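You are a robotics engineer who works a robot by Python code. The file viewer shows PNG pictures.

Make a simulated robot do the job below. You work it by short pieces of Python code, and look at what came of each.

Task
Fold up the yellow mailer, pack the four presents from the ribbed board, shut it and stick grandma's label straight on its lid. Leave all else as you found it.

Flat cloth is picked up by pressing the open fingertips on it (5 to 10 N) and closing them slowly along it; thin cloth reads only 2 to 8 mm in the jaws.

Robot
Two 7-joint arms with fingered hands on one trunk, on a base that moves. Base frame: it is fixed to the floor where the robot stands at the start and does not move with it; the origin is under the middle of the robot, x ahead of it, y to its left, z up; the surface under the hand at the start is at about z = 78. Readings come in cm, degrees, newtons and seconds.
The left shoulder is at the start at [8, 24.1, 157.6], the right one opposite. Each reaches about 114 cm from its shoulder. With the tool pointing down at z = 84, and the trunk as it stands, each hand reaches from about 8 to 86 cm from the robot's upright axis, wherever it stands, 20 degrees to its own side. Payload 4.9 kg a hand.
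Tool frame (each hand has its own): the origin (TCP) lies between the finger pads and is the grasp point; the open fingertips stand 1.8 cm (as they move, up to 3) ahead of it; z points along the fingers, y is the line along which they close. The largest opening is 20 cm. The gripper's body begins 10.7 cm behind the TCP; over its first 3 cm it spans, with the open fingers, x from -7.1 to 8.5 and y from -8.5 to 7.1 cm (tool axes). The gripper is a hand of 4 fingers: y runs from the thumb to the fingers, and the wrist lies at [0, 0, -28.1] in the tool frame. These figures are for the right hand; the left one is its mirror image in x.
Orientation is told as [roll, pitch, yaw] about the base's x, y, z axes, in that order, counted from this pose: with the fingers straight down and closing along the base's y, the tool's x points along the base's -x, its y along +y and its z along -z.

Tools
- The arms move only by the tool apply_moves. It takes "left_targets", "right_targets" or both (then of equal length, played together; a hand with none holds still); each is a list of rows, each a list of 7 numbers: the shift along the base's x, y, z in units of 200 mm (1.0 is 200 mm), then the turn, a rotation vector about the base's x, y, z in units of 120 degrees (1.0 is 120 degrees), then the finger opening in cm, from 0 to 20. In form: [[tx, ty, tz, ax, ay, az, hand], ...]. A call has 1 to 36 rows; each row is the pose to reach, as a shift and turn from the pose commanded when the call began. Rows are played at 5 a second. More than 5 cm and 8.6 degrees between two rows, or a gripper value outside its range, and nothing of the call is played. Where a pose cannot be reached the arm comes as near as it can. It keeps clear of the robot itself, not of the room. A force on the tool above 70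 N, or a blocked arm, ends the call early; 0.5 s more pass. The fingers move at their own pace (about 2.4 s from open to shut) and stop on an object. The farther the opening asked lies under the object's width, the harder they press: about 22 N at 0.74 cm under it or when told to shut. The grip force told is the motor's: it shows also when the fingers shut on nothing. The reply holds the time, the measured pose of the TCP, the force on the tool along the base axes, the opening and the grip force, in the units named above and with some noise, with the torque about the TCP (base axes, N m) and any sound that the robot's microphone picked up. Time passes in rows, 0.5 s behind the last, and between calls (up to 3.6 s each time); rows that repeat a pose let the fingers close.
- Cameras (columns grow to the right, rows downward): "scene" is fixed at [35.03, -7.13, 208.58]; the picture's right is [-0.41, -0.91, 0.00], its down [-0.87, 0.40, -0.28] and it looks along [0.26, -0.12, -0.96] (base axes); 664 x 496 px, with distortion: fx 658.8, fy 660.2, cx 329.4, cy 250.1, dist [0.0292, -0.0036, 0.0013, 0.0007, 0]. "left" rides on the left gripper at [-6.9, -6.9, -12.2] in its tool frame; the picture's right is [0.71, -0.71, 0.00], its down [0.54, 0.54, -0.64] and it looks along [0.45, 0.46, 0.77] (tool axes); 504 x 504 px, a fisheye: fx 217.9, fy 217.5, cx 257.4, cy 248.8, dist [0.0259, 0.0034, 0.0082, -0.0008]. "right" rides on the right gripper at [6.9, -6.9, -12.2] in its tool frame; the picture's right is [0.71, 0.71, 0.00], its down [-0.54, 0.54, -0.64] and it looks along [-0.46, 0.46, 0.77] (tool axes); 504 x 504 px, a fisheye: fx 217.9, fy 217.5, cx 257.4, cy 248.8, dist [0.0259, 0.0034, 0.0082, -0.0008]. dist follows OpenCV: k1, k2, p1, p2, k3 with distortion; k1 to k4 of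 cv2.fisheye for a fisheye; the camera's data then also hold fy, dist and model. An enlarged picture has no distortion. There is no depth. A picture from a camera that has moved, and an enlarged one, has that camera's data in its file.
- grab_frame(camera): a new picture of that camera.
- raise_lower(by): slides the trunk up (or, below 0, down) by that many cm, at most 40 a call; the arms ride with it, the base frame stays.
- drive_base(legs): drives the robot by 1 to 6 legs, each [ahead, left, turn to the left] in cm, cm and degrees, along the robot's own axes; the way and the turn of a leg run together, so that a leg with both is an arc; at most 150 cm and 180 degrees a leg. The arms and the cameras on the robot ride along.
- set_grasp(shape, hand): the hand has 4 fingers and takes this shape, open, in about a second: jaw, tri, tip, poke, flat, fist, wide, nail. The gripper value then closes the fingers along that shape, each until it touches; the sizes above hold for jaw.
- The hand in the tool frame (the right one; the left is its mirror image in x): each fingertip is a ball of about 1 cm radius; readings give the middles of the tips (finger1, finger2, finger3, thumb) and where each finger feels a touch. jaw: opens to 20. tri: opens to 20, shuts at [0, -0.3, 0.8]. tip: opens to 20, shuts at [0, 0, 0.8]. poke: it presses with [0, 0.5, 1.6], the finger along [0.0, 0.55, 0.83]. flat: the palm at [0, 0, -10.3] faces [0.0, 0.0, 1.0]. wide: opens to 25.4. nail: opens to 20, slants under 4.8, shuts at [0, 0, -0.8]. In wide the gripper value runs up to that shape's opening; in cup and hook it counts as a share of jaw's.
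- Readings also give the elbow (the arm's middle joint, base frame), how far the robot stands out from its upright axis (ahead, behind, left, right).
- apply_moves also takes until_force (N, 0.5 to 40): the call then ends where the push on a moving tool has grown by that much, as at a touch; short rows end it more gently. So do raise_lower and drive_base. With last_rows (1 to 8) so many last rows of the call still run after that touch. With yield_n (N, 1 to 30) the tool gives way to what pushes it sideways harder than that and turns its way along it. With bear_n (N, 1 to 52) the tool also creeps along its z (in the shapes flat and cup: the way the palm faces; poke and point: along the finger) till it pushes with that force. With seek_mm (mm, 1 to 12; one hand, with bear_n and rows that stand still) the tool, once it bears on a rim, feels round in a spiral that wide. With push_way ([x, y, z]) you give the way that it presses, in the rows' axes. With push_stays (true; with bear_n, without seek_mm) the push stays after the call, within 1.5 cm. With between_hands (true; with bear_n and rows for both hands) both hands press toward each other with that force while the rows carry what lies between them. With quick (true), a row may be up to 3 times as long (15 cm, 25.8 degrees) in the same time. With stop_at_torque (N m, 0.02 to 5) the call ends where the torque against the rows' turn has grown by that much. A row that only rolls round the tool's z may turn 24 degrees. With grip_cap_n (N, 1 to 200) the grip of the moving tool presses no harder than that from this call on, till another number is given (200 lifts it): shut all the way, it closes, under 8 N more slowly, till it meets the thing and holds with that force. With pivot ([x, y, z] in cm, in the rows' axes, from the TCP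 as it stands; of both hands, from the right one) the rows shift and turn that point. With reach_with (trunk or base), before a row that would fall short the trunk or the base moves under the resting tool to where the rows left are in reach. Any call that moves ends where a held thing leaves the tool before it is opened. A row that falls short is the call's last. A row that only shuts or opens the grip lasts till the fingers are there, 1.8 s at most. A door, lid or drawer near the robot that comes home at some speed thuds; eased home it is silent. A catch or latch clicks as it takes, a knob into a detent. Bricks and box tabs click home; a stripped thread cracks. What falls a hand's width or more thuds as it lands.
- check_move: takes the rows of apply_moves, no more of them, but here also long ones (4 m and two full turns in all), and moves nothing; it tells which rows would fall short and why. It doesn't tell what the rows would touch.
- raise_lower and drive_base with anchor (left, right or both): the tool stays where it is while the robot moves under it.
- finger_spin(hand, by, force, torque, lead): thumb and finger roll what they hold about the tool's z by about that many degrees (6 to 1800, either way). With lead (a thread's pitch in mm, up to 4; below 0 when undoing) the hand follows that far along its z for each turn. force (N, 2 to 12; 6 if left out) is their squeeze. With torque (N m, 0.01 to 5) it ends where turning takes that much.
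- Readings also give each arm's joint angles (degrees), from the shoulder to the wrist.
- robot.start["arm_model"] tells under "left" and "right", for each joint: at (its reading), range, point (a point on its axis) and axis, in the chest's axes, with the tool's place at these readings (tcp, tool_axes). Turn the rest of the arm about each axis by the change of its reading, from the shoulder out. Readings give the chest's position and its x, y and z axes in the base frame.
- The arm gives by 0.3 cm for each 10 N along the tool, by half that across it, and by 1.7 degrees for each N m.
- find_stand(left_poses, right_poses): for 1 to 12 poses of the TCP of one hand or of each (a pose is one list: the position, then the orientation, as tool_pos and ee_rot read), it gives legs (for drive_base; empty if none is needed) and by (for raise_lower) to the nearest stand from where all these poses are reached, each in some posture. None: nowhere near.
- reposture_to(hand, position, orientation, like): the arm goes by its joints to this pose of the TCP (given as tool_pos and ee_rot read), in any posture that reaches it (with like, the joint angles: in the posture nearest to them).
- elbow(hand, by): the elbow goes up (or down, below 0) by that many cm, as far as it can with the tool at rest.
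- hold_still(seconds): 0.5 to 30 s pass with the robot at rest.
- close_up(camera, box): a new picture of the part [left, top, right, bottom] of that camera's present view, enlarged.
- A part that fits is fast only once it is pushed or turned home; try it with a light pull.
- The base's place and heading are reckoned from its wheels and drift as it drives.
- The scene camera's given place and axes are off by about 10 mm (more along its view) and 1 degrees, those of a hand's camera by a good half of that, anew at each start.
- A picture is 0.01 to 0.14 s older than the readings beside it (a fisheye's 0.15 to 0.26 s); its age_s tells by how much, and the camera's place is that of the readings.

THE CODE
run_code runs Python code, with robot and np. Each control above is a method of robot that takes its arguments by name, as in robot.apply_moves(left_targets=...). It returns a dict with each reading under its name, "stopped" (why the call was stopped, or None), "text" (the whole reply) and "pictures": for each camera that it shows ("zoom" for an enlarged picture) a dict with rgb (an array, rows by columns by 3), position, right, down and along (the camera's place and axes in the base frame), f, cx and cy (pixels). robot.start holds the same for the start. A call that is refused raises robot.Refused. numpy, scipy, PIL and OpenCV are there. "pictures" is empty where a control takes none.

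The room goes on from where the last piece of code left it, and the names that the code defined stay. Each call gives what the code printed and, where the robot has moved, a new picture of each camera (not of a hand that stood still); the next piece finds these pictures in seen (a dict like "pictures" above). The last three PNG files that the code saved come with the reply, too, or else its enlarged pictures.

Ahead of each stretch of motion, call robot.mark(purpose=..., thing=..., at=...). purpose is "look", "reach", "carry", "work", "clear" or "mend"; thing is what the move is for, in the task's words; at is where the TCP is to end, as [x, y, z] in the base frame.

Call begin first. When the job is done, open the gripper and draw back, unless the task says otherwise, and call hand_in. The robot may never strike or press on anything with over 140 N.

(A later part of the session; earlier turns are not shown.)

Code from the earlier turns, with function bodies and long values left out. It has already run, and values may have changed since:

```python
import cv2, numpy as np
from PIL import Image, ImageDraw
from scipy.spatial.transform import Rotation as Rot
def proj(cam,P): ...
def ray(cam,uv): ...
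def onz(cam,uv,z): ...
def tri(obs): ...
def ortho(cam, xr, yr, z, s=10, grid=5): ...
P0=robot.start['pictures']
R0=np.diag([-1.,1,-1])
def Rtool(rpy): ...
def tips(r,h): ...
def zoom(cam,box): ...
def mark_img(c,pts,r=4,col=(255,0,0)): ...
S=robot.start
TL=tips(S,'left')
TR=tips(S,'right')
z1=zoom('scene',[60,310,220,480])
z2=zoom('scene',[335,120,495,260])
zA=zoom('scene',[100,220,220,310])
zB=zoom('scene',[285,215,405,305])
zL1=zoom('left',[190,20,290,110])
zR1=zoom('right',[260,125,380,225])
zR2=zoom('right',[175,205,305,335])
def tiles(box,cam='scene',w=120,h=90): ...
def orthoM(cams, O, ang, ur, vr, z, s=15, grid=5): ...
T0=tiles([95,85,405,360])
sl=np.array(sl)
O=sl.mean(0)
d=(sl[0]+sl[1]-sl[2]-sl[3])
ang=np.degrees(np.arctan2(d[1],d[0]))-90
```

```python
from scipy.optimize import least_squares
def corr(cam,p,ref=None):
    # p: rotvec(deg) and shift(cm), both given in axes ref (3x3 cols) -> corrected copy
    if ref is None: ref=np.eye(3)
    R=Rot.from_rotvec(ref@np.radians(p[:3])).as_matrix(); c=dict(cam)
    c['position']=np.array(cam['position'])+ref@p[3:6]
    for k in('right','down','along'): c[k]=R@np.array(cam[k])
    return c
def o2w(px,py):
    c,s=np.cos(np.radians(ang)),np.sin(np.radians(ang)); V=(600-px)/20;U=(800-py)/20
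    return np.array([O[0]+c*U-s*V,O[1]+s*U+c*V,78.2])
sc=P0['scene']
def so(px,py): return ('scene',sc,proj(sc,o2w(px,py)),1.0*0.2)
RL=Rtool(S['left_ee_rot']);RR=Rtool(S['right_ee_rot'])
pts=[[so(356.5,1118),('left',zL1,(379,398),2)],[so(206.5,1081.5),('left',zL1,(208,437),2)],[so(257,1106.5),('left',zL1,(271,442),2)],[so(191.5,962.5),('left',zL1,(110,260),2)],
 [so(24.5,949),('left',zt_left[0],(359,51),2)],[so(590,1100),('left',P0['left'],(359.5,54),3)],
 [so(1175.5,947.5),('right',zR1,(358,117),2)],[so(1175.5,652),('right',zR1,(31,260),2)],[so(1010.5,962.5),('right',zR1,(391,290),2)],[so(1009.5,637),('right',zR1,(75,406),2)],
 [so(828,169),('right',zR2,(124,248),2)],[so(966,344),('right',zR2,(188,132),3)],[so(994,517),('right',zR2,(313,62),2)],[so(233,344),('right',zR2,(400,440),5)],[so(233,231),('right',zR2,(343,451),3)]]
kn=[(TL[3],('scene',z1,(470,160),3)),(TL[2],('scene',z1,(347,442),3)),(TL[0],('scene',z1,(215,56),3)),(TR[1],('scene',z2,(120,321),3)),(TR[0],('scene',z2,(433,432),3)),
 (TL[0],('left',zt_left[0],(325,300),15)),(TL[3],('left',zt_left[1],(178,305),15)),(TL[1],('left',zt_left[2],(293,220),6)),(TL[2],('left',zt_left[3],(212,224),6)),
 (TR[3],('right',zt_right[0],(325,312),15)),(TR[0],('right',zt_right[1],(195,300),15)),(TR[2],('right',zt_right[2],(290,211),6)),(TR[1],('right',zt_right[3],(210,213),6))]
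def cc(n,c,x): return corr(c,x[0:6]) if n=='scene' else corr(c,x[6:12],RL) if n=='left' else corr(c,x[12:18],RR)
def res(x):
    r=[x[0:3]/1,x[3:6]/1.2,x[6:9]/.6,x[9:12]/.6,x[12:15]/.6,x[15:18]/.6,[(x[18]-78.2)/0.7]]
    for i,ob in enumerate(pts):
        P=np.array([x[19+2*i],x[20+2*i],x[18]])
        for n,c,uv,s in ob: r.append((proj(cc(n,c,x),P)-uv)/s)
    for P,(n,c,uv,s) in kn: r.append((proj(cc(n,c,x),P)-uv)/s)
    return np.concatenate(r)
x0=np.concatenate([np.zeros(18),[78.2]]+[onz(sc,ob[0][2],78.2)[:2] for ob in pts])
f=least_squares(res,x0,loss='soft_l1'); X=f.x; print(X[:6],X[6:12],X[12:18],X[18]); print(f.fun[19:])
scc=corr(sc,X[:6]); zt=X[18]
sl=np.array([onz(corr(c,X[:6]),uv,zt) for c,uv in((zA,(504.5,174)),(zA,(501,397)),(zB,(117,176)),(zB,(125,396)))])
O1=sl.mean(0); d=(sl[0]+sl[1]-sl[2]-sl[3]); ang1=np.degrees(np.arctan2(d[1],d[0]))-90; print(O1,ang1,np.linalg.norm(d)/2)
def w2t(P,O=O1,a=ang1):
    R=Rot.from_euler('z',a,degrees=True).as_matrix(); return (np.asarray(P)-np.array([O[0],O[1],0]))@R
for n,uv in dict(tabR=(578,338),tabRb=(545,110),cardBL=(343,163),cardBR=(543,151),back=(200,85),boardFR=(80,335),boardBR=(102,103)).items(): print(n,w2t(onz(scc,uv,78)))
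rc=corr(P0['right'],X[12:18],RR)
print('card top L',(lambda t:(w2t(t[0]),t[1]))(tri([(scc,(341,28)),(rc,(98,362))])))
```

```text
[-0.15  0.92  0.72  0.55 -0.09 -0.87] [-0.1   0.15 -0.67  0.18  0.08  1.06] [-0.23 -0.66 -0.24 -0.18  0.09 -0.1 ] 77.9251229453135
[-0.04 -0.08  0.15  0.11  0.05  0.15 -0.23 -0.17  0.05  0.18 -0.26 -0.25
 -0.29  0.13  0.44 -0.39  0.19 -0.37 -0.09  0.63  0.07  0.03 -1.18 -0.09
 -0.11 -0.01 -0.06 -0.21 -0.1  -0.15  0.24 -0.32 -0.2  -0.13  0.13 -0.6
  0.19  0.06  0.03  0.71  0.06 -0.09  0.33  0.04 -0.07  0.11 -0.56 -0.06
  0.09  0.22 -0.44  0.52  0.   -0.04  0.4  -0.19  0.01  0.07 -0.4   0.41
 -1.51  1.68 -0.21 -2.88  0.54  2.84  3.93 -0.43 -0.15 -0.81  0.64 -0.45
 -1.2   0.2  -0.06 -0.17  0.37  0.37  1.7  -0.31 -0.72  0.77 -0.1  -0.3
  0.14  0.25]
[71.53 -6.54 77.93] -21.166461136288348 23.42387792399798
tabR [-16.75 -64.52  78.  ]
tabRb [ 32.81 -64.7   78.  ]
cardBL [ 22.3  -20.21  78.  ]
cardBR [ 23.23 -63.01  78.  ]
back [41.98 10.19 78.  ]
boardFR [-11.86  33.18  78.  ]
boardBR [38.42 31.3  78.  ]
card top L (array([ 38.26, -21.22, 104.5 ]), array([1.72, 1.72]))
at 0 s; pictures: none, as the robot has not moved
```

```python
CAL={'scene':X[:6].copy(),'left':X[6:12].copy(),'right':X[12:18].copy()}
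th=np.radians(ang1-0.1); tgt=O1[:2]-53.5*np.array([np.cos(np.radians(ang1)),np.sin(np.radians(ang1))])-np.array([0.1,-0.19])
Vm=np.array([[np.sin(th),-(1-np.cos(th))],[1-np.cos(th),np.sin(th)]])/th
al=np.linalg.solve(Vm,tgt); print(tgt,al)
robot.mark(purpose='reach',thing='yellow mailer',at=[80,12,98])
r=robot.drive_base(legs=[[float(al[0]),float(al[1]),float(np.degrees(th))]]); print(r['text'])
r=robot.set_grasp(shape='nail',hand='left')
r=robot.set_grasp(shape='poke',hand='right'); print(r['text'])
LAST=r
```

```text
[21.54 12.97] [18.88 16.82]
clock: 2.4
left_tool_pos: [79.71, 11.5, 97.6]
left_ee_rot: [0.1, 0.1, -21.6]
left_ft_force: [-0.4, 0.1, -0.1]
left_moment: [0.0, 0.0, -0.02]
left_opening: 19.99
left_grasp_force: 0.0
left_shape: jaw
left_fingertips: [[-10.99, 0.04, 0.8], [0.08, 10.96, 0.79], [10.98, -0.02, 0.75], [0.03, -10.94, 0.84]]
left_joint angles: [-2.5, 4.3, -2.6, 109.4, 0.2, -113.7, 95.1]
left_elbow: [43.99, 29.39, 113.39]
right_tool_pos: [69.64, -47.59, 100.75]
right_ee_rot: [0.0, 0.2, -21.6]
right_ft_force: [0.4, -0.7, 0.6]
right_moment: [-0.03, -0.02, -0.03]
right_opening: 19.98
right_grasp_force: 0.0
right_shape: jaw
right_fingertips: [[10.87, -0.07, 0.82], [0.02, 10.86, 0.78], [-10.87, -0.02, 0.8], [0.08, -10.99, 0.85]]
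right_joint angles: [29.7, 23.8, -21.6, 88.7, 9.2, -110.7, -96.5]
right_elbow: [34.51, -28.26, 118.38]
trunk travel left (down, up): [-59.4, 24.6]
robot x, y, heading: [21.16, 13.27, -21.5]
stands out: [79.7, 30.0, 32.2, 50.8]
chest position: [21.6, 12.94, 157.66]
chest axes: [[0.9298, -0.368, -0.0042], [0.368, 0.9298, 0.0003], [0.0038, -0.0019, 1.0]]
clock: 4.9
left_tool_pos: [79.59, 11.62, 97.85]
left_ee_rot: [0.1, 0.1, -21.6]
left_ft_force: [0.0, 1.1, 0.3]
left_moment: [0.02, -0.02, 0.0]
left_opening: 19.96
left_grasp_force: 0.0
left_shape: nail
left_fingertips: [[-14.61, 0.13, -1.31], [0.08, 10.96, 0.79], [14.63, -0.03, -1.29], [0.03, -10.94, 0.84]]
left_joint angles: [-2.5, 4.4, -2.6, 109.4, 0.2, -113.7, 95.1]
left_elbow: [44.15, 29.55, 113.18]
right_tool_pos: [69.59, -47.76, 100.8]
right_ee_rot: [0.1, 0.2, -21.6]
right_ft_force: [0.5, 0.4, -0.4]
right_moment: [0.0, 0.0, 0.03]
right_opening: 0.0
right_grasp_force: 0.0
right_shape: poke
right_fingertips: [[3.09, 0.01, -3.68], [-0.06, 3.38, -3.66], [-3.16, -0.1, -3.88], [-0.07, 0.14, 0.69]]
right_joint angles: [29.7, 23.8, -21.6, 88.7, 9.2, -110.6, -96.5]
right_elbow: [34.51, -28.26, 118.38]
trunk travel left (down, up): [-59.4, 24.6]
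robot x, y, heading: [21.14, 13.27, -21.5]
stands out: [78.2, 30.0, 32.1, 48.1]
chest position: [21.47, 12.9, 157.5]
chest axes: [[0.9297, -0.3682, -0.0037], [0.3682, 0.9297, 0.0007], [0.0032, -0.002, 1.0]]
at 5 s; pictures: scene, right, left
```

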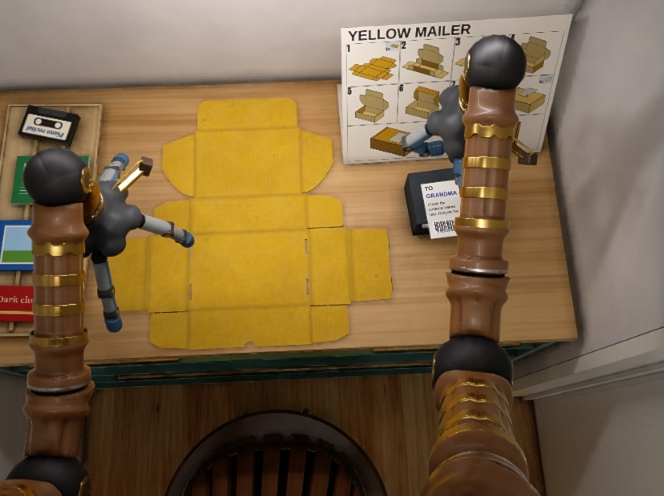

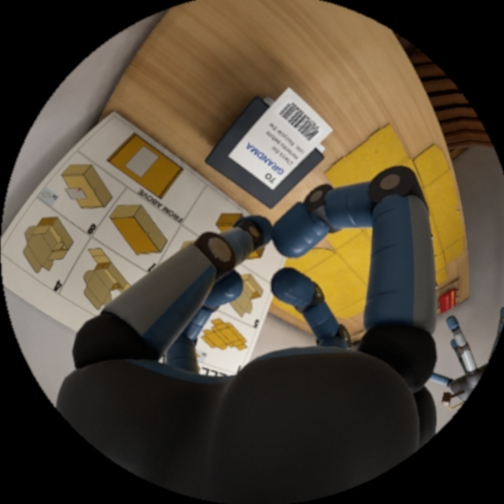

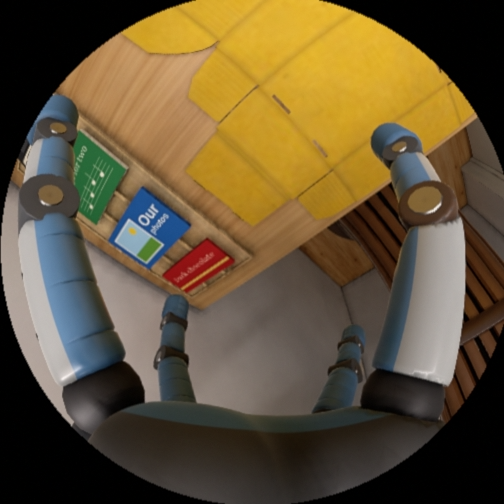

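```python
S1=LAST; P1=dict(seen)
z=zoom('scene',[350,75,470,165]); Image.fromarray(z['rgb']).save('a.png')
zc=zoom('right',[30,110,190,270]); Image.fromarray(zc['rgb']).save('b.png')
zlab_s1=zoom('scene',[385,160,495,243]); zlab_r1=zoom('right',[200,75,340,215])
I=Image.new('RGB',(664+504,504)); I.paste(Image.fromarray(zlab_s1['rgb']),(0,0)); I.paste(Image.fromarray(zlab_r1['rgb']),(664,0)); I.save('c.png')
```

```text
at 5 s; pictures: a.png, b.png, c.png
```

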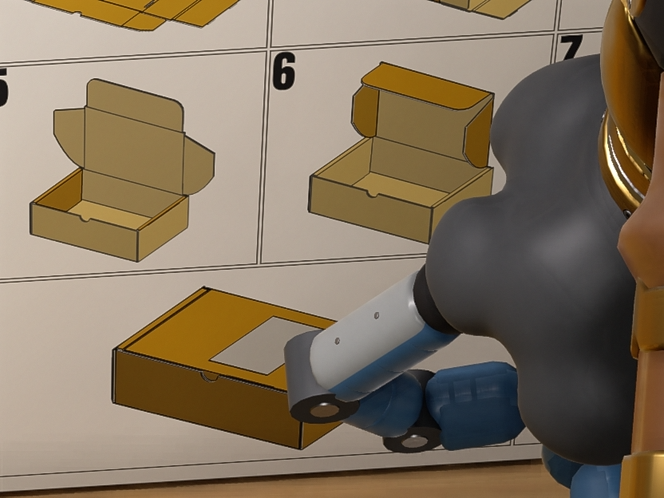

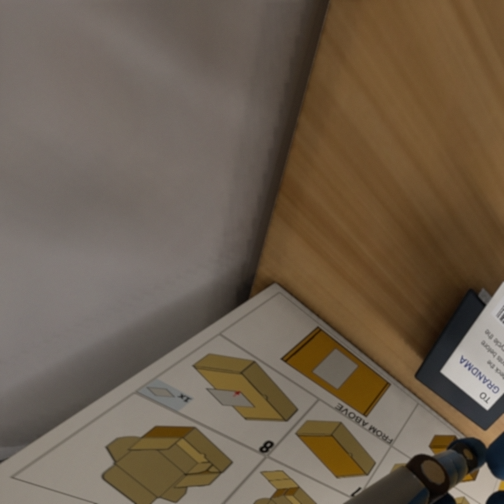

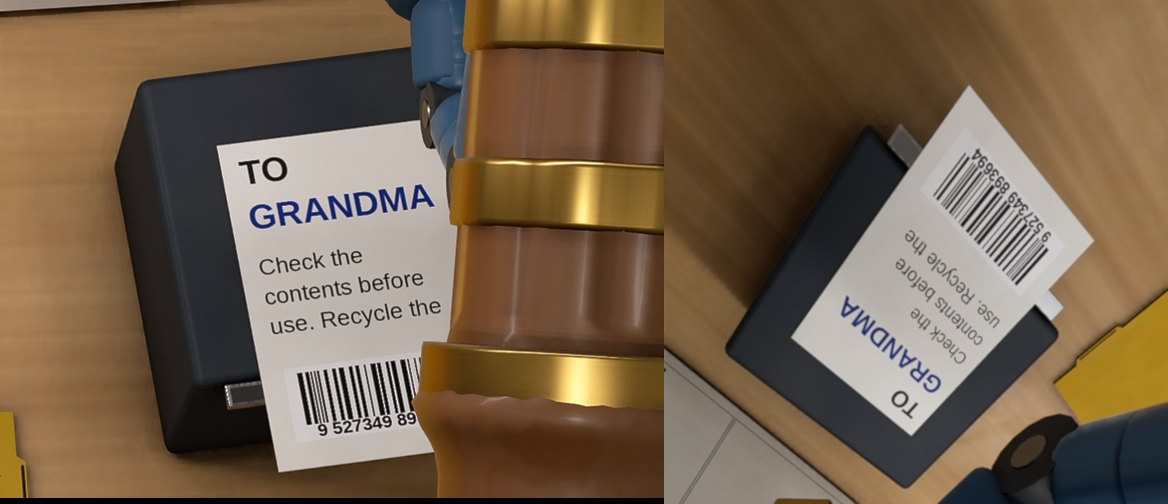

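```python
zl_a=zoom('left',[170,40,350,230]); Image.fromarray(zl_a['rgb']).save('a.png')
zl_b=zoom('left',[100,180,250,310]); Image.fromarray(zl_b['rgb']).save('b.png')
z=zoom('right',[170,170,350,350]); Image.fromarray(z['rgb']).save('c.png')
```

```text
at 5 s; pictures: a.png, b.png, c.png
```

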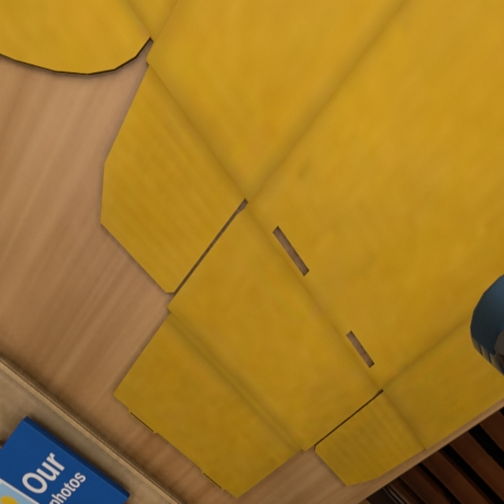

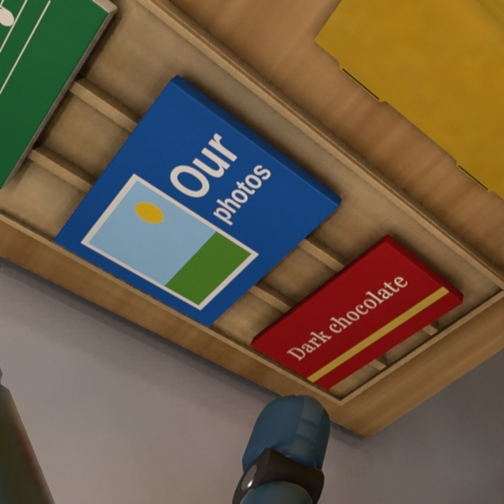

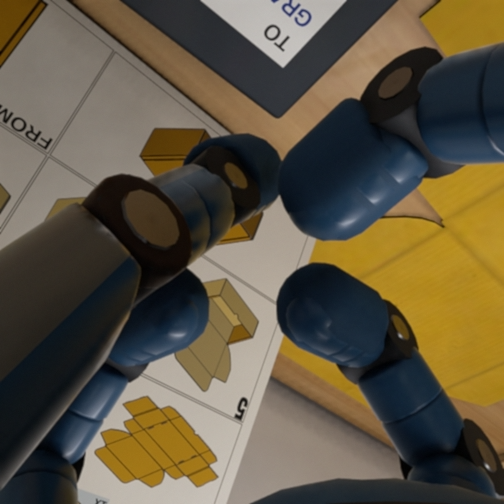

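```python
TL1=tips(S1,'left'); 
z3=zoom('scene',[60,140,200,245]); z4=zoom('scene',[60,250,200,355])
zr_b=zoom('right',[310,110,420,220])
mark_img(corr(z3,CAL['scene']),TL1).save('a.png'); mark_img(corr(z4,CAL['scene']),TL1).save('b.png'); Image.fromarray(zr_b['rgb']).save('c.png')
print(proj(corr(z3,CAL['scene']),TL1),proj(corr(z4,CAL['scene']),TL1))
```

```text
[[296.01  91.22]
 [ -3.65 493.95]
 [260.9  867.36]
 [596.59 473.12]] [[ 295.86 -430.31]
 [  -4.03  -27.27]
 [ 260.72  346.42]
 [ 596.67  -48.12]]
at 5 s; pictures: a.png, b.png, c.png
```

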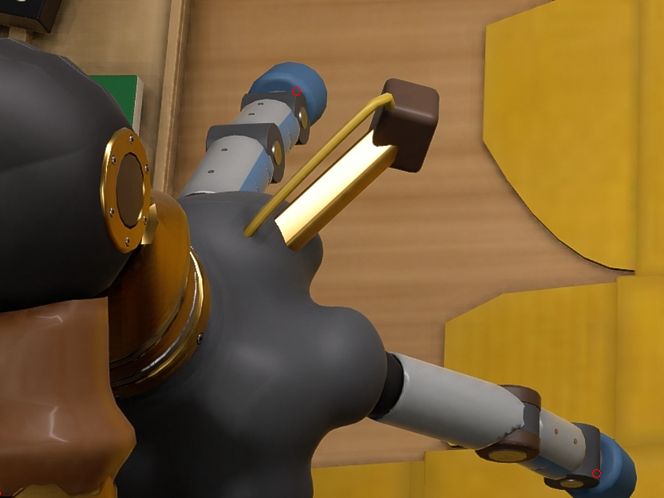

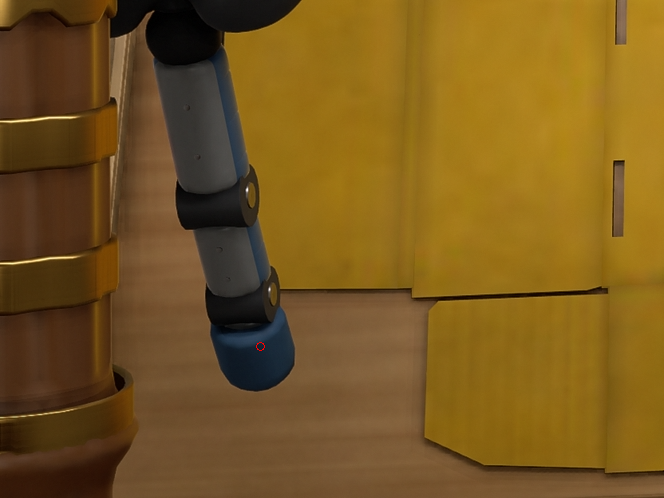

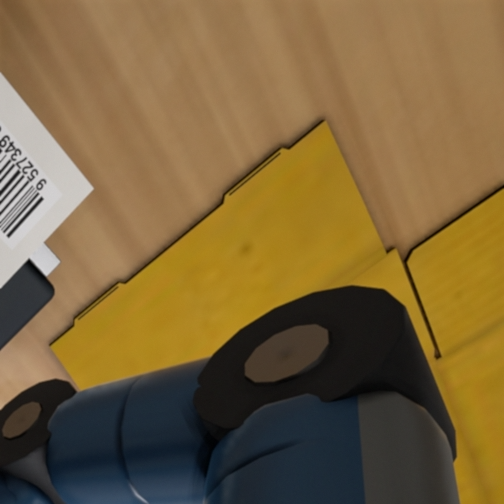

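```python
RL1=Rtool(S1['left_ee_rot']);RR1=Rtool(S1['right_ee_rot'])
pts2=pts+[[so(*a),('left1',zl_a,b,2)] for a,b in [((371,477),(152,39)),((356.5,481),(146,62)),((256,493),(105,163)),((205.5,518),(101,222)),((359,682),(274,231)),((368,748),(309,271)),((359,852),(347,335)),((368,917),(374,364)),((24,652),(113,396)),((24.5,949),(237,497)),((356.5,1118),(425,450))]]
pts2+=[[so(*a),('right1',zr_b,b,2)] for a,b in [((1175.5,947.5),(325,122)),((1175.5,652),(51,345)),((1010.5,962.5),(397,249))]]
kn1=[(TL1[0],z3,(290,98),5),(TL1[3],z3,(603,470),5),(TL1[2],z4,(256,357),5)]
def drift(x):  # new reckoned frame -> start frame
    R=Rot.from_euler('z',x[2],degrees=True).as_matrix(); c=np.array([21.,13,0]); return R,c+np.array([x[0],x[1],0])-R@c
def mv(c,R,t):
    c=dict(c); c['position']=R@c['position']+t
    for k in('right','down','along'): c[k]=R@c[k]
    return c
def cc2(n,c,x):
    if n=='left1': return mv(corr(c,x[6:12],RL1),*drift(x[19:22]))
    if n=='right1': return mv(corr(c,x[12:18],RR1),*drift(x[19:22]))
    return cc(n,c,x)
def res2(x):
    r=[x[0:3]/1,x[3:6]/1.2,x[6:9]/.6,x[9:12]/.6,x[12:15]/.6,x[15:18]/.6,[(x[18]-78.2)/0.7],x[19:22]/np.array([.5,.5,.5])]
    for i,ob in enumerate(pts2):
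        P=np.array([x[22+2*i],x[23+2*i],x[18]])
        for n,c,uv,s in ob: r.append((proj(cc2(n,c,x),P)-uv)/s)
    for P,(n,c,uv,s) in kn: r.append((proj(cc(n,c,x),P)-uv)/(s*1.5))
    R,t=drift(x[19:22])
    for P,c,uv,s in kn1: r.append((proj(corr(c,x[:6]),R@P+t)-uv)/s)
    return np.concatenate(r)
x0=np.concatenate([X[:19],np.zeros(3)]+[onz(scc,ob[0][2],78)[:2] for ob in pts2])
f=least_squares(res2,x0,loss='soft_l1'); X2=f.x; print(X2[:6],X2[6:12],X2[12:18],X2[18],X2[19:22]); print(np.abs(f.fun[22:]).max(),f.fun[-32:])
Rd,td=drift(X2[19:22])
SC=mv(corr(sc,X2[:6]),Rd.T,-Rd.T@td)
CAL={'left':X2[6:12].copy(),'right':X2[12:18].copy()}
def fixs(c):
    c=dict(c)
    for k in('position','right','down','along'): c[k]=SC[k]
    return c
zt=X2[18]
sl=np.array([onz(fixs(c),uv,zt) for c,uv in((zA,(504.5,174)),(zA,(501,397)),(zB,(117,176)),(zB,(125,396)))])
O1=sl.mean(0); d=(sl[0]+sl[1]-sl[2]-sl[3]); ang1=np.degrees(np.arctan2(d[1],d[0]))-90; print(O1,ang1,np.linalg.norm(d)/2)
```

```text
[-0.26  0.48  0.76 -0.39  0.11 -1.14] [-0.14  0.11 -0.63  0.2   0.04  1.1 ] [-0.19 -0.82 -0.16 -0.12  0.11 -0.13] 77.93808305258807 [-0.37 -0.27  0.48]
2.5759718891702743 [-1.18  0.62 -0.51 -2.38  0.23  1.38  2.58 -0.74 -0.13 -1.04  0.35 -0.22
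 -0.8   0.19 -0.12  0.1   0.25  0.5   1.16 -0.17 -0.55  0.5   0.06 -0.47
  0.04 -0.    0.36  0.37 -1.67  1.76  0.94 -0.63]
[71.78 -6.68 77.94] -21.6181436601006 23.425493029261784
at 5 s; pictures: none, as the robot has not moved
```

```python
from scipy.spatial.transform import Slerp
Z0=77.78
RT=Rot.from_euler('z',ang1,degrees=True).as_matrix(); OT=np.array([O1[0],O1[1],Z0])
def t2w(P): return np.asarray(P,float)@RT.T+OT
def w2t(P): return (np.asarray(P,float)-OT)@RT
def rv(ax,deg): return Rot.from_rotvec(np.radians(deg)*np.array(ax,float)/np.linalg.norm(ax)).as_matrix()
def RX(a): return rv([1,0,0],a)
def RY(a): return rv([0,1,0],a)
def RZ(a): return rv([0,0,1],a)
def meas(r,h): return w2t(r[h+'_tool_pos']), RT.T@Rtool(r[h+'_ee_rot'])
def camT(c,name,r=None):
    # corrected camera in table frame
    r=r or LAST
    c=fixs(c) if name=='scene' else corr(c,CAL[name],Rtool(r[name+'_ee_rot']))
    return mv(c,RT.T,-RT.T@OT)
def Z(name,box): return camT(zoom(name,box),name)
def G(name): return camT(robot.grab_frame(camera=name)['pictures'][name],name)
CMD={h:[*meas(LAST,h),20. if h=='left' else 0.] for h in('left','right')}
print(CMD)
# finger joints from left camera
c=camT(P1['left'],'left'); p,R=meas(LAST,'left')
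def onplane(c,uv,p,n,off):
    d=ray(c,uv); t=(off-(c['position']-p)@n)/(d@n); return c['position']+t*d
for nm,uv,off in(('f1 base',(104,397),0),('f1 k1',(48,197),-1.35),('f1 k2',(58,128),-1.3)): print(nm,(onplane(c,uv,p,R[:,1],off)-p)@R)
for nm,uv,off in(('th base',(408,395),0),('th k1',(424,199),-1.35),('th k2',(400,146),-1.3)): print(nm,(onplane(c,uv,p,R[:,0],off)-p)@R)
c=camT(P1['right'],'right'); p,R=meas(LAST,'right')
for nm,uv,off in(('f1 base',(402,352),0),('f1 k1',(393,184),-1.35),('f1 k2',(318,197),-1.3)): print(nm,(onplane(c,uv,p,R[:,1],off)-p)@R)
for nm,uv,off in(('th base',(104,338),0),('th k1',(219,249),1.35),('th k2',(255,231),1.3)): print(nm,(onplane(c,uv,p,R[:,0],off)-p)@R)
```

```text
{'left': [array([ 0.52, 19.89, 20.07]), array([[-1., -0., -0.],
       [-0.,  1.,  0.],
       [ 0.,  0., -1.]]), 20.0], 'right': [array([ 13.1 , -38.99,  23.02]), array([[-1., -0., -0.],
       [-0.,  1.,  0.],
       [ 0.,  0., -1.]]), 0.0]}
f1 base [ -5.7   -0.   -10.69]
f1 k1 [-9.92 -1.35 -6.92]
f1 k2 [-12.44  -1.3   -3.94]
th base [  0.    -5.78 -10.61]
th k1 [-1.35 -9.05 -5.86]
th k2 [ -1.3  -10.42  -2.26]
f1 base [  5.96   0.   -10.41]
f1 k1 [ 8.5  -1.35 -5.48]
f1 k2 [ 5.58 -1.3  -2.81]
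th base [ -0.    -6.12 -10.17]
th k1 [ 1.35 -3.58 -5.18]
th k2 [ 1.3  -1.42 -1.69]
at 5 s; pictures: none, as the robot has not moved
```

```python
from scipy.optimize import brentq
LK=np.array([5.75,3.85,3.1]); FB=np.array([5.7,-10.6])
def finger2d(r,z):
    t=np.array([r,z])-FB; D=np.linalg.norm(t)
    def ch(b):
        a=np.array([0,-b,-1.8*b]); return np.cumsum(np.stack([np.sin(a),np.cos(a)],1)*LK[:,None],0)
    b=0 if D>=LK.sum() else brentq(lambda b:np.linalg.norm(ch(b)[-1])-D,0,1.7)
    c=ch(b); da=np.arctan2(t[0],t[1])-np.arctan2(c[-1,0],c[-1,1]); a=np.array([0,-b,-1.8*b])+da
    return np.vstack([FB,FB+np.cumsum(np.stack([np.sin(a),np.cos(a)],1)*LK[:,None],0)]),np.degrees(a)
def tips2d(shape,w):
    r=w/2+1; j=(r,0.8)
    if shape=='jaw': return [j,j,j,j]
    if shape=='tip': return [(14.6,-1.3),j,(14.6,-1.3),j]
    if shape=='nail':
        k=(r,0.8-1.6*min(1,max(0,(4.8-w)/2.))); return [(14.6,-1.3),k,(14.6,-1.3),k]
    if shape=='poke': return [(3.1,-3.7)]*3+[(-0.14,0.69)]
    if shape=='flat': return [(5.8,1.9)]*4
def hand_sph(h,shape,w):
    sx=1 if h=='right' else -1; out=[];nm=[]
    for n,d,t in zip(('f1','f2','f3','th'),((sx,0),(0,1),(-sx,0),(0,-1)),tips2d(shape,w)):
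        J,_=finger2d(*t)
        for i in range(3):
            for s in(0,.33,.67):
                q=J[i]*(1-s)+J[i+1]*s; out.append([q[0]*d[0],q[0]*d[1],q[1],1.35 if not(i==2 and s>0.5) else 1.15]); nm.append(n+str(i))
        out.append([J[3,0]*d[0],J[3,0]*d[1],J[3,1],1.0]); nm.append(n+'tip')
        out.append([4.6*d[0],4.6*d[1],-13.3,2.8]); nm.append('palm')
    for a in range(4): out.append([2.6*(-1)**a,2.6*(-1)**(a//2),-13.3,3.0]); nm.append('palm')
    out+=[[6.9*sx,-6.9,-13.2,1.9],[5*sx,-5,-15,1.2],[0,0,-17,4.5],[0,0,-22,4.5],[0,0,-28.1,5.6]]; nm+=['cam','cam','neck','neck','wrist']
    return np.array(out),nm
def place(sp,p,R): return sp[:,:3]@R.T+p, sp[:,3]
k=0.99
def T4(R=np.eye(3),t=(0,0,0)):
    M=np.eye(4); M[:3,:3]=R; M[:3,3]=t; return M
# panel frames: x = out from the hinge, y along hinge, z inner face normal
def child(M,o,az,a): return M@T4(RZ(az),[o[0]*k,o[1]*k,0])@T4(RY(-a))
def sym(pl): return [(x,y) for x,y in pl]+[(x,-y) for x,y in pl[::-1]]
def mailer(q):
    g=lambda n:q.get(n,0.); B=T4(RZ(g('yaw')),[g('u'),g('v'),0.09+g('h')]); P={}
    P['base']=(B,sym([(-8.05,12.45),(8.05,12.45)]))
    for nm,az,s in(('F',180,-1),('B',0,1)):
        W=child(B,(8.05*s,0),az,g(nm)); P[nm]=(W,sym([(0,12.2),(7.87,12.2)]))
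        for sd,sg in(('L',1),('R',-1)):
            y=sg*s; E=child(W,(0,12.2*y),90*y,g('e'+nm+sd))
            P['e'+nm+sd]=(E,[(a,-b*y) for a,b in[(0,.3),(7.1,.3),(7.55,.75),(7.55,6.05),(5,7.3),(0,7.65)]])
    L=child(P['B'][0],(7.9,0),0,g('lid')); P['lid']=(L,sym([(0,11.4),(15.6,11.4)]))
    P['tuck']=(child(L,(15.6,0),0,g('tuck')),sym([(0,10.9),(5.2,10.9),(6.6,10.3),(7.3,8.9)]))
    for sd,y in(('L',1),('R',-1)):
        P['w'+sd]=(child(L,(0,11.4*y),90*y,g('w'+sd)),[(a,-b*y) for a,b in[(0,.2),(1.2,.4),(2.4,1),(3.6,2),(4.8,3.3),(6.95,6.8),(6.95,12.5),(0,14.95)]])
        Wl=child(B,(0,12.45*y),90*y,g('s'+sd)); P['s'+sd]=(Wl,sym([(0,8.15),(7.97,8.15)]))
        St=child(Wl,(7.97,0),0,g('r'+sd)/2); P['t'+sd]=(St,sym([(0,7.75),(.63,7.75)]))
        P['i'+sd]=(child(St,(.63,0),0,g('r'+sd)/2),sym([(0,7.72),(7.75,7.42)]))
    return {n:(M,np.array(pl)*k) for n,(M,pl) in P.items()}
def pw(P,n,x,y,z=0): return (P[n][0]@np.array([x,y,z,1.]))[:3]
def poly3(M,pl): return (np.c_[pl,np.zeros(len(pl)),np.ones(len(pl))]@M.T)[:,:3]
def pdist(M,pl,C):
    L=(C-M[:3,3])@M[:3,:3]; c=pl.astype(np.float32)
    d=np.array([max(0,-cv2.pointPolygonTest(c,(float(a),float(b)),True)) for a,b in L[:,:2]]); return np.hypot(d,L[:,2])-0.09
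def clear(h,shape,w,p,R,q=None,other=None,lim=0.6):
    sp,nm=hand_sph(h,shape,w); C,r=place(sp,p,R); out=[]
    d=np.where(C[:,0]>-16.85,C[:,2],np.hypot(C[:,0]+16.85,np.maximum(C[:,2],0)))-r; i=d.argmin()
    if d[i]<lim: out.append('table/%s %.1f'%(nm[i],d[i]))
    if q is not None:
        for n,(M,pl) in mailer(q).items():
            d=pdist(M,pl,C)-r
            for f in sorted(set(x[:2] for x in nm)):
                ii=[j for j,x in enumerate(nm) if x[:2]==f]; i=ii[d[ii].argmin()]
                if d[i]<lim: out.append('%s/%s %.1f'%(n,nm[i],d[i]))
    if other is not None:
        sp2,nm2=hand_sph(*other[:3]); C2,r2=place(sp2,*other[3:]); D=np.linalg.norm(C[:,None]-C2[None],axis=2)-r[:,None]-r2[None]; i,j=np.unravel_index(D.argmin(),D.shape)
        if D[i,j]<lim+2: out.append('hand %s/%s %.1f'%(nm[i],nm2[j],D[i,j]))
    return out
def overlay(c,q=None,pts=None,col=(255,0,0)):
    I=Image.fromarray(c['rgb']); D=ImageDraw.Draw(I)
    if q is not None:
        for n,(M,pl) in mailer(q).items():
            P=poly3(M,pl); P=np.vstack([P,P[:1]]); P=np.vstack([np.linspace(P[i],P[i+1],8) for i in range(len(P)-1)]); uv=proj(c,P)
            if np.abs(uv).max()<5000: D.line([tuple(x) for x in uv],fill=col,width=1)
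    if pts is not None:
        for u,v in proj(c,np.array(pts)): D.ellipse([u-3,v-3,u+3,v+3],outline=(0,255,255))
    return I
def tipsT(r,h): return w2t(tips(r,h))
cs=camT(zlab_s1,'scene'); cr=camT(zlab_r1,'right',S1)
for n,a,b in(('lab TL',(217,145),(248,435)),('lab BL',(278,471),(430,241)),('disp TL',(141,82),(238,486))): print(n,tri([(cs,a),(cr,b)]))
overlay(camT(zl_a,'left'),{}).save('a.png'); overlay(Z('scene',[90,85,410,365]),{}).save('b.png')
for w in(0,4.8): print(finger2d(w/2+1,.8),finger2d(1,-.8))
```

```text
lab TL (array([ 13.96, -35.08,   7.51]), array([0.03, 0.03]))
lab BL (array([  2.61, -36.13,   7.48]), array([0.04, 0.04]))
disp TL (array([ 16.66, -32.86,   6.71]), array([0., 0.]))
(array([[  5.7 , -10.6 ],
       [  4.85,  -4.91],
       [  3.09,  -1.49],
       [  1.  ,   0.8 ]]), array([ -8.47, -27.29, -42.35])) (array([[  5.7 , -10.6 ],
       [  6.25,  -4.88],
       [  3.93,  -1.8 ],
       [  1.  ,  -0.8 ]]), array([  5.52, -37.05, -71.1 ]))
(array([[  5.7 , -10.6 ],
       [  6.93,  -4.98],
       [  5.62,  -1.36],
       [  3.4 ,   0.8 ]]), array([ 12.37, -19.91, -45.74])) (array([[  5.7 , -10.6 ],
       [  6.25,  -4.88],
       [  3.93,  -1.8 ],
       [  1.  ,  -0.8 ]]), array([  5.52, -37.05, -71.1 ]))
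at 5 s; pictures: a.png, b.png
```

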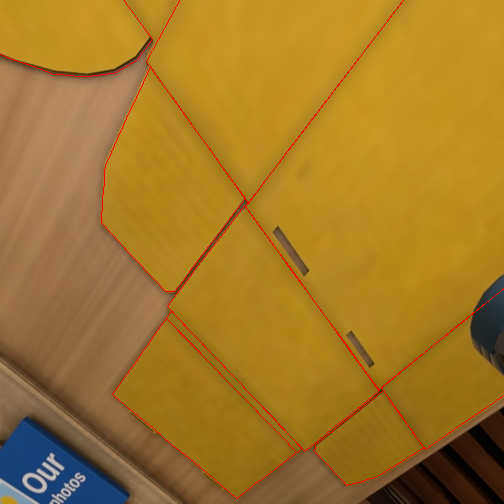

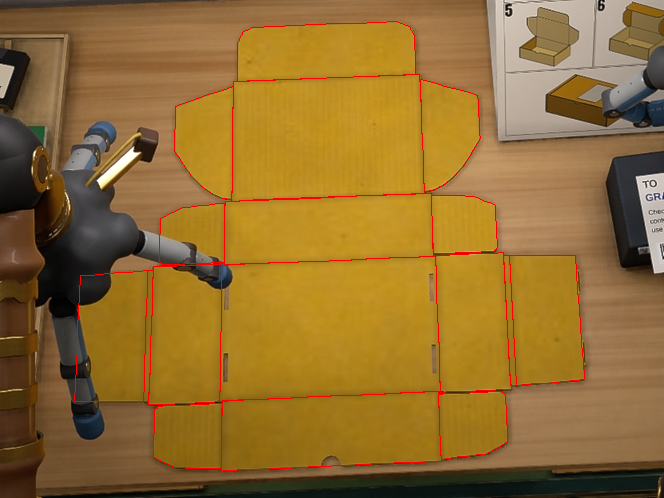

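```python
def ori(az,tilt,yaw):
    # tool first yawed, then leaned so that the fingers point toward azimuth az
    return rv([np.sin(np.radians(az)),-np.cos(np.radians(az)),0],tilt)@RZ(yaw)@R0
def upd(r):
    global LAST; LAST=r
    for h in('left','right'):
        p,R=meas(r,h); F=RT.T@np.array(r[h+'_ft_force']); Ft=R.T@F
        if np.linalg.norm(F)>2: p=p-R@(Ft*np.array([.015,.015,.03]))
        CMD[h][0]=p; CMD[h][1]=R
def show(r):
    print('t',r['clock'],'stopped:',r['stopped'],'trunk',r['chest position'][2])
    for h in('left','right'):
        p,R=meas(r,h); print(h,r[h+'_shape'],'p',p,'z',R[:,2],'y',R[:,1],'F',RT.T@np.array(r[h+'_ft_force']),'w',r[h+'_opening'],'g',r[h+'_grasp_force'],'\n    j',r[h+'_joint angles'],'elbow',w2t(r[h+'_elbow']))
    known=('clock','left_tool','left_ee','left_ft','left_mom','left_open','left_grasp','left_shape','left_fingertips','left_joint','left_elbow','right_tool','right_ee','right_ft','right_mom','right_open','right_grasp','right_shape','right_fingertips','right_joint','right_elbow','trunk tr','robot x','stands','chest')
    for l in r['text'].split('\n'):
        if not l.startswith(known): print('  >',l)
def rang(A,B): return np.degrees(np.linalg.norm(Rot.from_matrix(B@A.T).as_rotvec()))
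def plan(L=None,R=None,step=4.,rstep=8.):
    W={h:[tuple(CMD[h])]+[(np.array(p,float),Rm,w) for p,Rm,w in x] for h,x in(('left',L),('right',R)) if x}
    n=len(next(iter(W.values())))-1; out={h:[] for h in W}
    st=step if np.iterable(step) else [step]*n
    for i in range(n):
        m=max(1,*[int(np.ceil(max(np.linalg.norm(w[i+1][0]-w[i][0])/st[i],rang(w[i][1],w[i+1][1])/rstep)-1e-6)) for w in W.values()])
        for h,w in W.items():
            dr=Rot.from_matrix(w[i+1][1]@w[i][1].T).as_rotvec()
            for j in range(1,m+1):
                s=j/m; out[h].append((w[i][0]*(1-s)+w[i+1][0]*s,Rot.from_rotvec(dr*s).as_matrix()@w[i][1],w[i][2]*(1-s)+w[i+1][2]*s))
    return out
def rows(h,ps):
    p0,Rr,_=CMD[h]
    return [[*map(float,RT@(p-p0)/20),*map(float,RT@np.degrees(Rot.from_matrix(Rm@Rr.T).as_rotvec())/120),float(w)] for p,Rm,w in ps]
def chk(L=None,R=None,**kw):
    pl=plan(L,R,step=kw.get('step',8),rstep=kw.get('rstep',20)); r=robot.check_move(**{h+'_targets':rows(h,ps) for h,ps in pl.items()}); print(r['text'])
def go(L=None,R=None,step=4.,rstep=8.,quiet=False,**kw):
    pl=plan(L,R,step,rstep); n=len(next(iter(pl.values()))); nc=int(np.ceil(n/36)); sz=int(np.ceil(n/nc))
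    for i in range(0,n,sz):
        r=robot.apply_moves(**{h+'_targets':rows(h,ps[i:i+sz]) for h,ps in pl.items()},**kw); upd(r)
        for h,ps in pl.items(): CMD[h][2]=ps[i:i+sz][-1][2]
        if r['stopped']: break
    if not quiet: show(r)
    return r
def mk(purpose,thing,p): robot.mark(purpose=purpose,thing=thing,at=[round(float(x),1) for x in t2w(p)])
def at(P,Rm,loc): return np.array(P,float)-Rm@np.array(loc,float)
PK=(0,0.14,0.69)
Rh=ori(55,45,-35)
for u in(0,-2,-4): print(u,clear('right','poke',0,at((u,2,1.18),Rh,PK),Rh,dict(B=120)))
Rn=ori(0,0,-90)
chk(L=[((24,13,8),Rn,4.8),((24,13,1.5),Rn,4.8)],R=[(at((-2,2,6),Rh,PK),Rh,0),(at((-2,2,1),Rh,PK),Rh,0)])
```

```text
0 ['table/thtip 0.2', 'base/thtip 0.0', 'B/f31 -1.2', 'lid/f21 -1.2', 'lid/f30 -0.5', 'lid/palm -0.3']
-2 ['table/thtip 0.2', 'base/thtip 0.0', 'B/f31 0.5', 'lid/f21 0.6', 'lid/f31 0.5']
-4 ['table/thtip 0.2', 'base/thtip 0.0']
left hand would fall short: row 7 (row 7: the arm is stretched; short by 1.4 cm and 0.0 degrees; the last pose is in reach with the trunk moved by -15.0 cm; with reach_with the robot looks for a place from which the rows are in reach)
left fingertips at the last pose, as now bent (base frame): [[93.5, -17.0, 80.7], [109.1, -7.5, 78.6], [104.3, 10.2, 80.7], [88.7, 0.6, 78.6]]
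right fingertips at the last pose, as now bent (base frame): [[66.2, -3.1, 81.8], [69.9, -4.4, 84.1], [69.6, -8.3, 81.8], [70.6, -3.9, 78.7]]
at 5 s; pictures: scene
```

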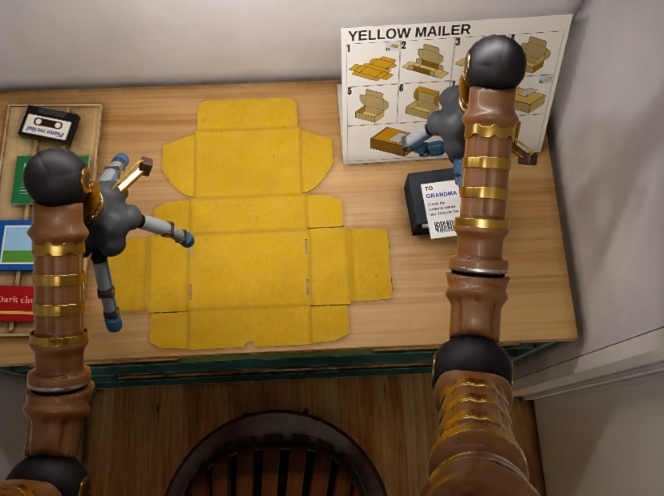

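```python
mk('reach','yellow mailer',(-3.5,1,3))
r=go(L=[((23.5,13.5,15),Rn,4.4)],R=[(at((-3.5,1,13.2),Rh,PK),Rh,0)],step=4.5)
r=robot.raise_lower(by=-10); upd(r); show(r); print(r['left_fingertips'])
```

```text
t 8.6 stopped: None trunk 157.55
left nail p [23.59 13.63 15.27] z [-0.  0. -1.] y [ 1.  0. -0.] F [ 0.44 -1.12  0.5 ] w 4.62 g 0.0 
    j [-0.7, 35.7, -15.1, 57.8, 8.5, -92.4, 13.5] elbow [-17.2   22.36  45.84]
right poke p [-3.94  0.67 13.69] z [ 0.4   0.58 -0.71] y [0.4  0.58 0.7 ] F [-0.39 -1.45  0.5 ] w 0.0 g 0.0 
    j [15.1, -19.0, -21.8, 110.0, 29.5, -64.7, -57.7] elbow [-56.52 -19.75  36.22]
  > left joints allow a turn about the tool's z of: [200.0, -170.0]
  > right joints allow a turn about the tool's z of: [0.0, -130.0]
t 10.4 stopped: None trunk 147.83
left nail p [23.42 13.61  5.34] z [-0.  0. -1.] y [ 1.  0. -0.] F [-0.59 -0.13 -0.3 ] w 4.65 g 0.0 
    j [-0.2, 35.8, -16.1, 57.6, 9.2, -92.2, 13.9] elbow [-16.89  22.71  36.14]
right poke p [-4.06  0.57  3.68] z [ 0.4   0.58 -0.71] y [0.4  0.58 0.7 ] F [-0.3  -0.33 -0.4 ] w 0.0 g 0.0 
    j [14.6, -19.0, -21.5, 109.7, 29.6, -64.3, -57.6] elbow [-56.67 -20.08  26.71]
[[-14.6, -0.02, -1.37], [-0.02, 3.12, -0.72], [14.52, 0.0, -1.25], [0.03, -3.16, -0.87]]
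at 10 s; pictures: scene, right, left
```

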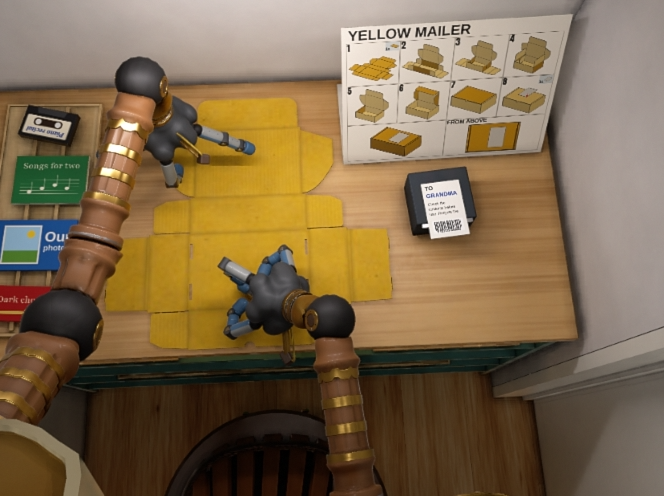

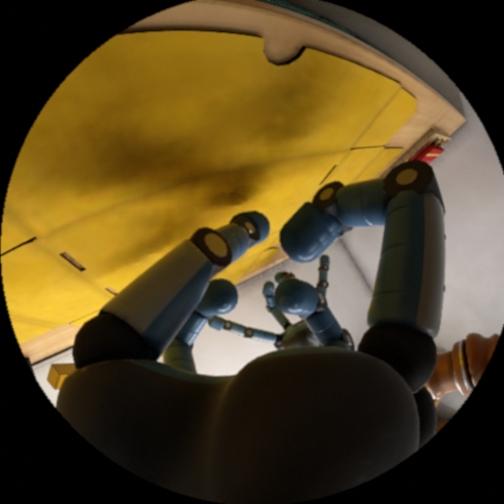

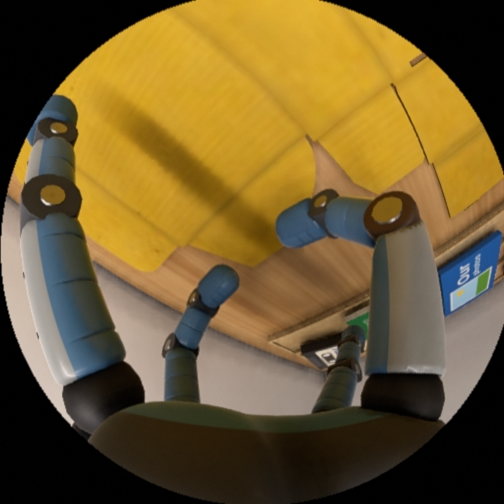

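```python
z=Z('left',[180,190,360,370]); overlay(z,{},tipsT(LAST,'left')).save('a.png')
z=Z('right',[255,250,335,330]); overlay(z,None,tipsT(LAST,'left')).save('b.png')
zcard=Z('scene',[420,70,550,167]); Image.fromarray(zcard['rgb']).save('c.png')
zlab_s2=Z('scene',[385,160,495,243])
```

```text
at 10 s; pictures: a.png, b.png, c.png
```

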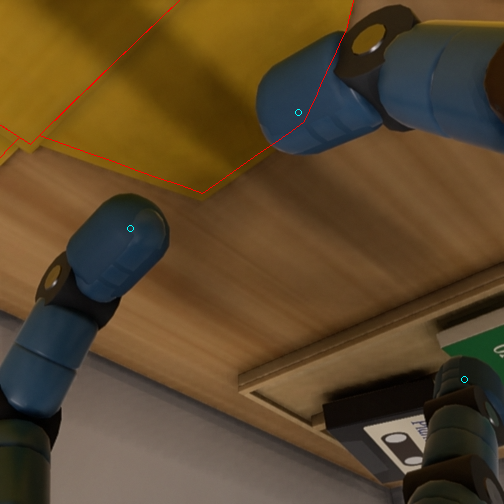

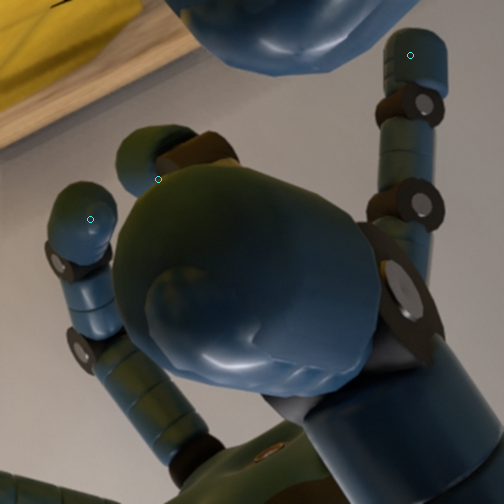

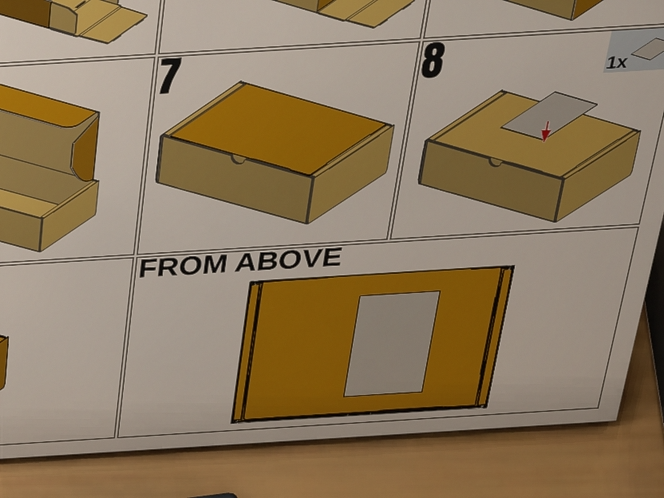

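```python
mk('reach','yellow mailer',(-3.5,1,1.2))
r=go(R=[(at((-3.5,1,1.7),Rh,PK),Rh,0),(at((-3.5,1,0.5),Rh,PK),Rh,0)],step=[1,0.25],until_force=3)
print(tipsT(r,'right'),r['right_fingertips'])
```

```text
t 12.3 stopped: stopped in row 6 (right hand): the force on the tool changed by as much as was asked; the commanded pose now lies on the row's line, as far along as the tool got trunk 147.83
left nail p [23.45 13.61  5.3 ] z [-0.  0. -1.] y [ 1.  0. -0.] F [ 0.11  0.26 -0.2 ] w 4.65 g 0.1 
    j [-0.2, 35.8, -16.1, 57.5, 9.2, -92.1, 13.9] elbow [-17.12  22.71  36.14]
right poke p [-3.89  0.68  1.84] z [ 0.41  0.58 -0.7 ] y [0.41 0.57 0.71] F [0.28 1.19 3.3 ] w 0.0 g 0.2 
    j [14.5, -18.8, -21.0, 106.8, 31.1, -61.5, -59.4] elbow [-56.4  -20.08  26.36]
  > right_touch: [-, -, -, [-0.06, -0.52, 1.39]]
  > right joints allow a turn about the tool's z of: [0.0, -120.0]
  > stopped in row 6 (right hand): the force on the tool changed by as much as was asked; the commanded pose now lies on the row's line, as far along as the tool got
[[-8.24  0.39  4.53]
 [-3.99  0.41  6.87]
 [-2.76 -3.59  4.56]
 [-3.52  1.14  1.44]] [[3.39, -0.01, -3.84], [-0.08, 3.38, -3.73], [-3.38, -0.06, -3.93], [-0.04, 0.13, 0.7]]
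at 12 s; pictures: scene, right
```

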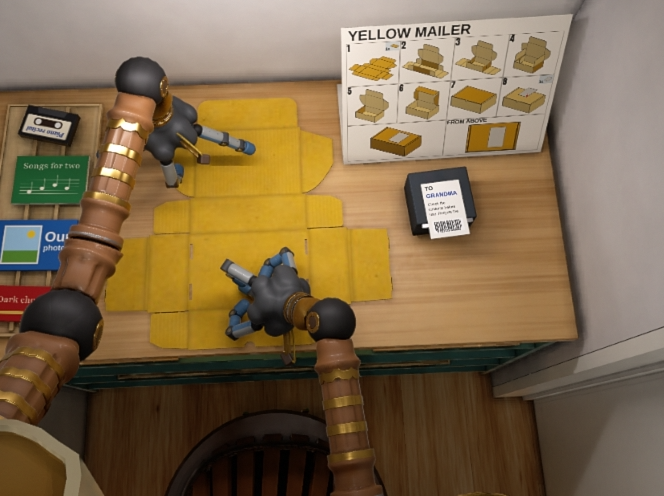

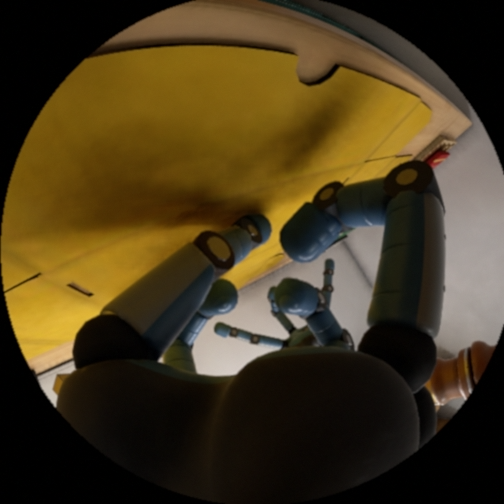

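```python
# refit with the touched height and the newest hand-camera view
S2=LAST; RL2=Rtool(S2['left_ee_rot']); zl2=zoom('left',[180,190,360,370]); zl3=zoom('left',[290,40,450,200])
Image.fromarray(zl3['rgb']).save('a.png')
p=CMD['right'][0].copy()
mk('work','yellow mailer',p+[-3.5,0,0])
r=go(R=[(p+[-3.5,0,0],Rh,0)],step=0.7,bear_n=6,push_way=[0,0,-1],push_stays=True)
overlay(Z('scene',[90,85,410,375]),dict(u=-3.5)).save('b.png')
```

```text
t 13.8 stopped: None trunk 147.65
left nail p [23.56 13.48  5.1 ] z [-0.    0.01 -1.  ] y [ 1.  0. -0.] F [-0.63 -0.57 -0.3 ] w 4.65 g 0.0 
    j [-0.2, 35.8, -16.1, 57.5, 9.2, -92.2, 13.9] elbow [-17.12  22.71  36.14]
right poke p [-6.88  0.4   2.08] z [ 0.41  0.58 -0.71] y [0.41 0.58 0.71] F [1.19 0.79 4.3 ] w 0.0 g 0.0 
    j [13.6, -22.9, -19.7, 109.9, 30.2, -61.1, -60.5] elbow [-60.05 -19.42  27.17]
  > right_still pressing with: 6
  > right_touch: [-, -, -, [0.02, -0.61, 1.43]]
  > right joints allow a turn about the tool's z of: [0.0, -190.0]
  > the right forearm leant on something, up to 48 N
  > hardest press of base, trunk or arm so far: 45 N
at 14 s; hardest press of base, trunk or arm so far: 45 N; pictures: scene, right, a.png, b.png
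```

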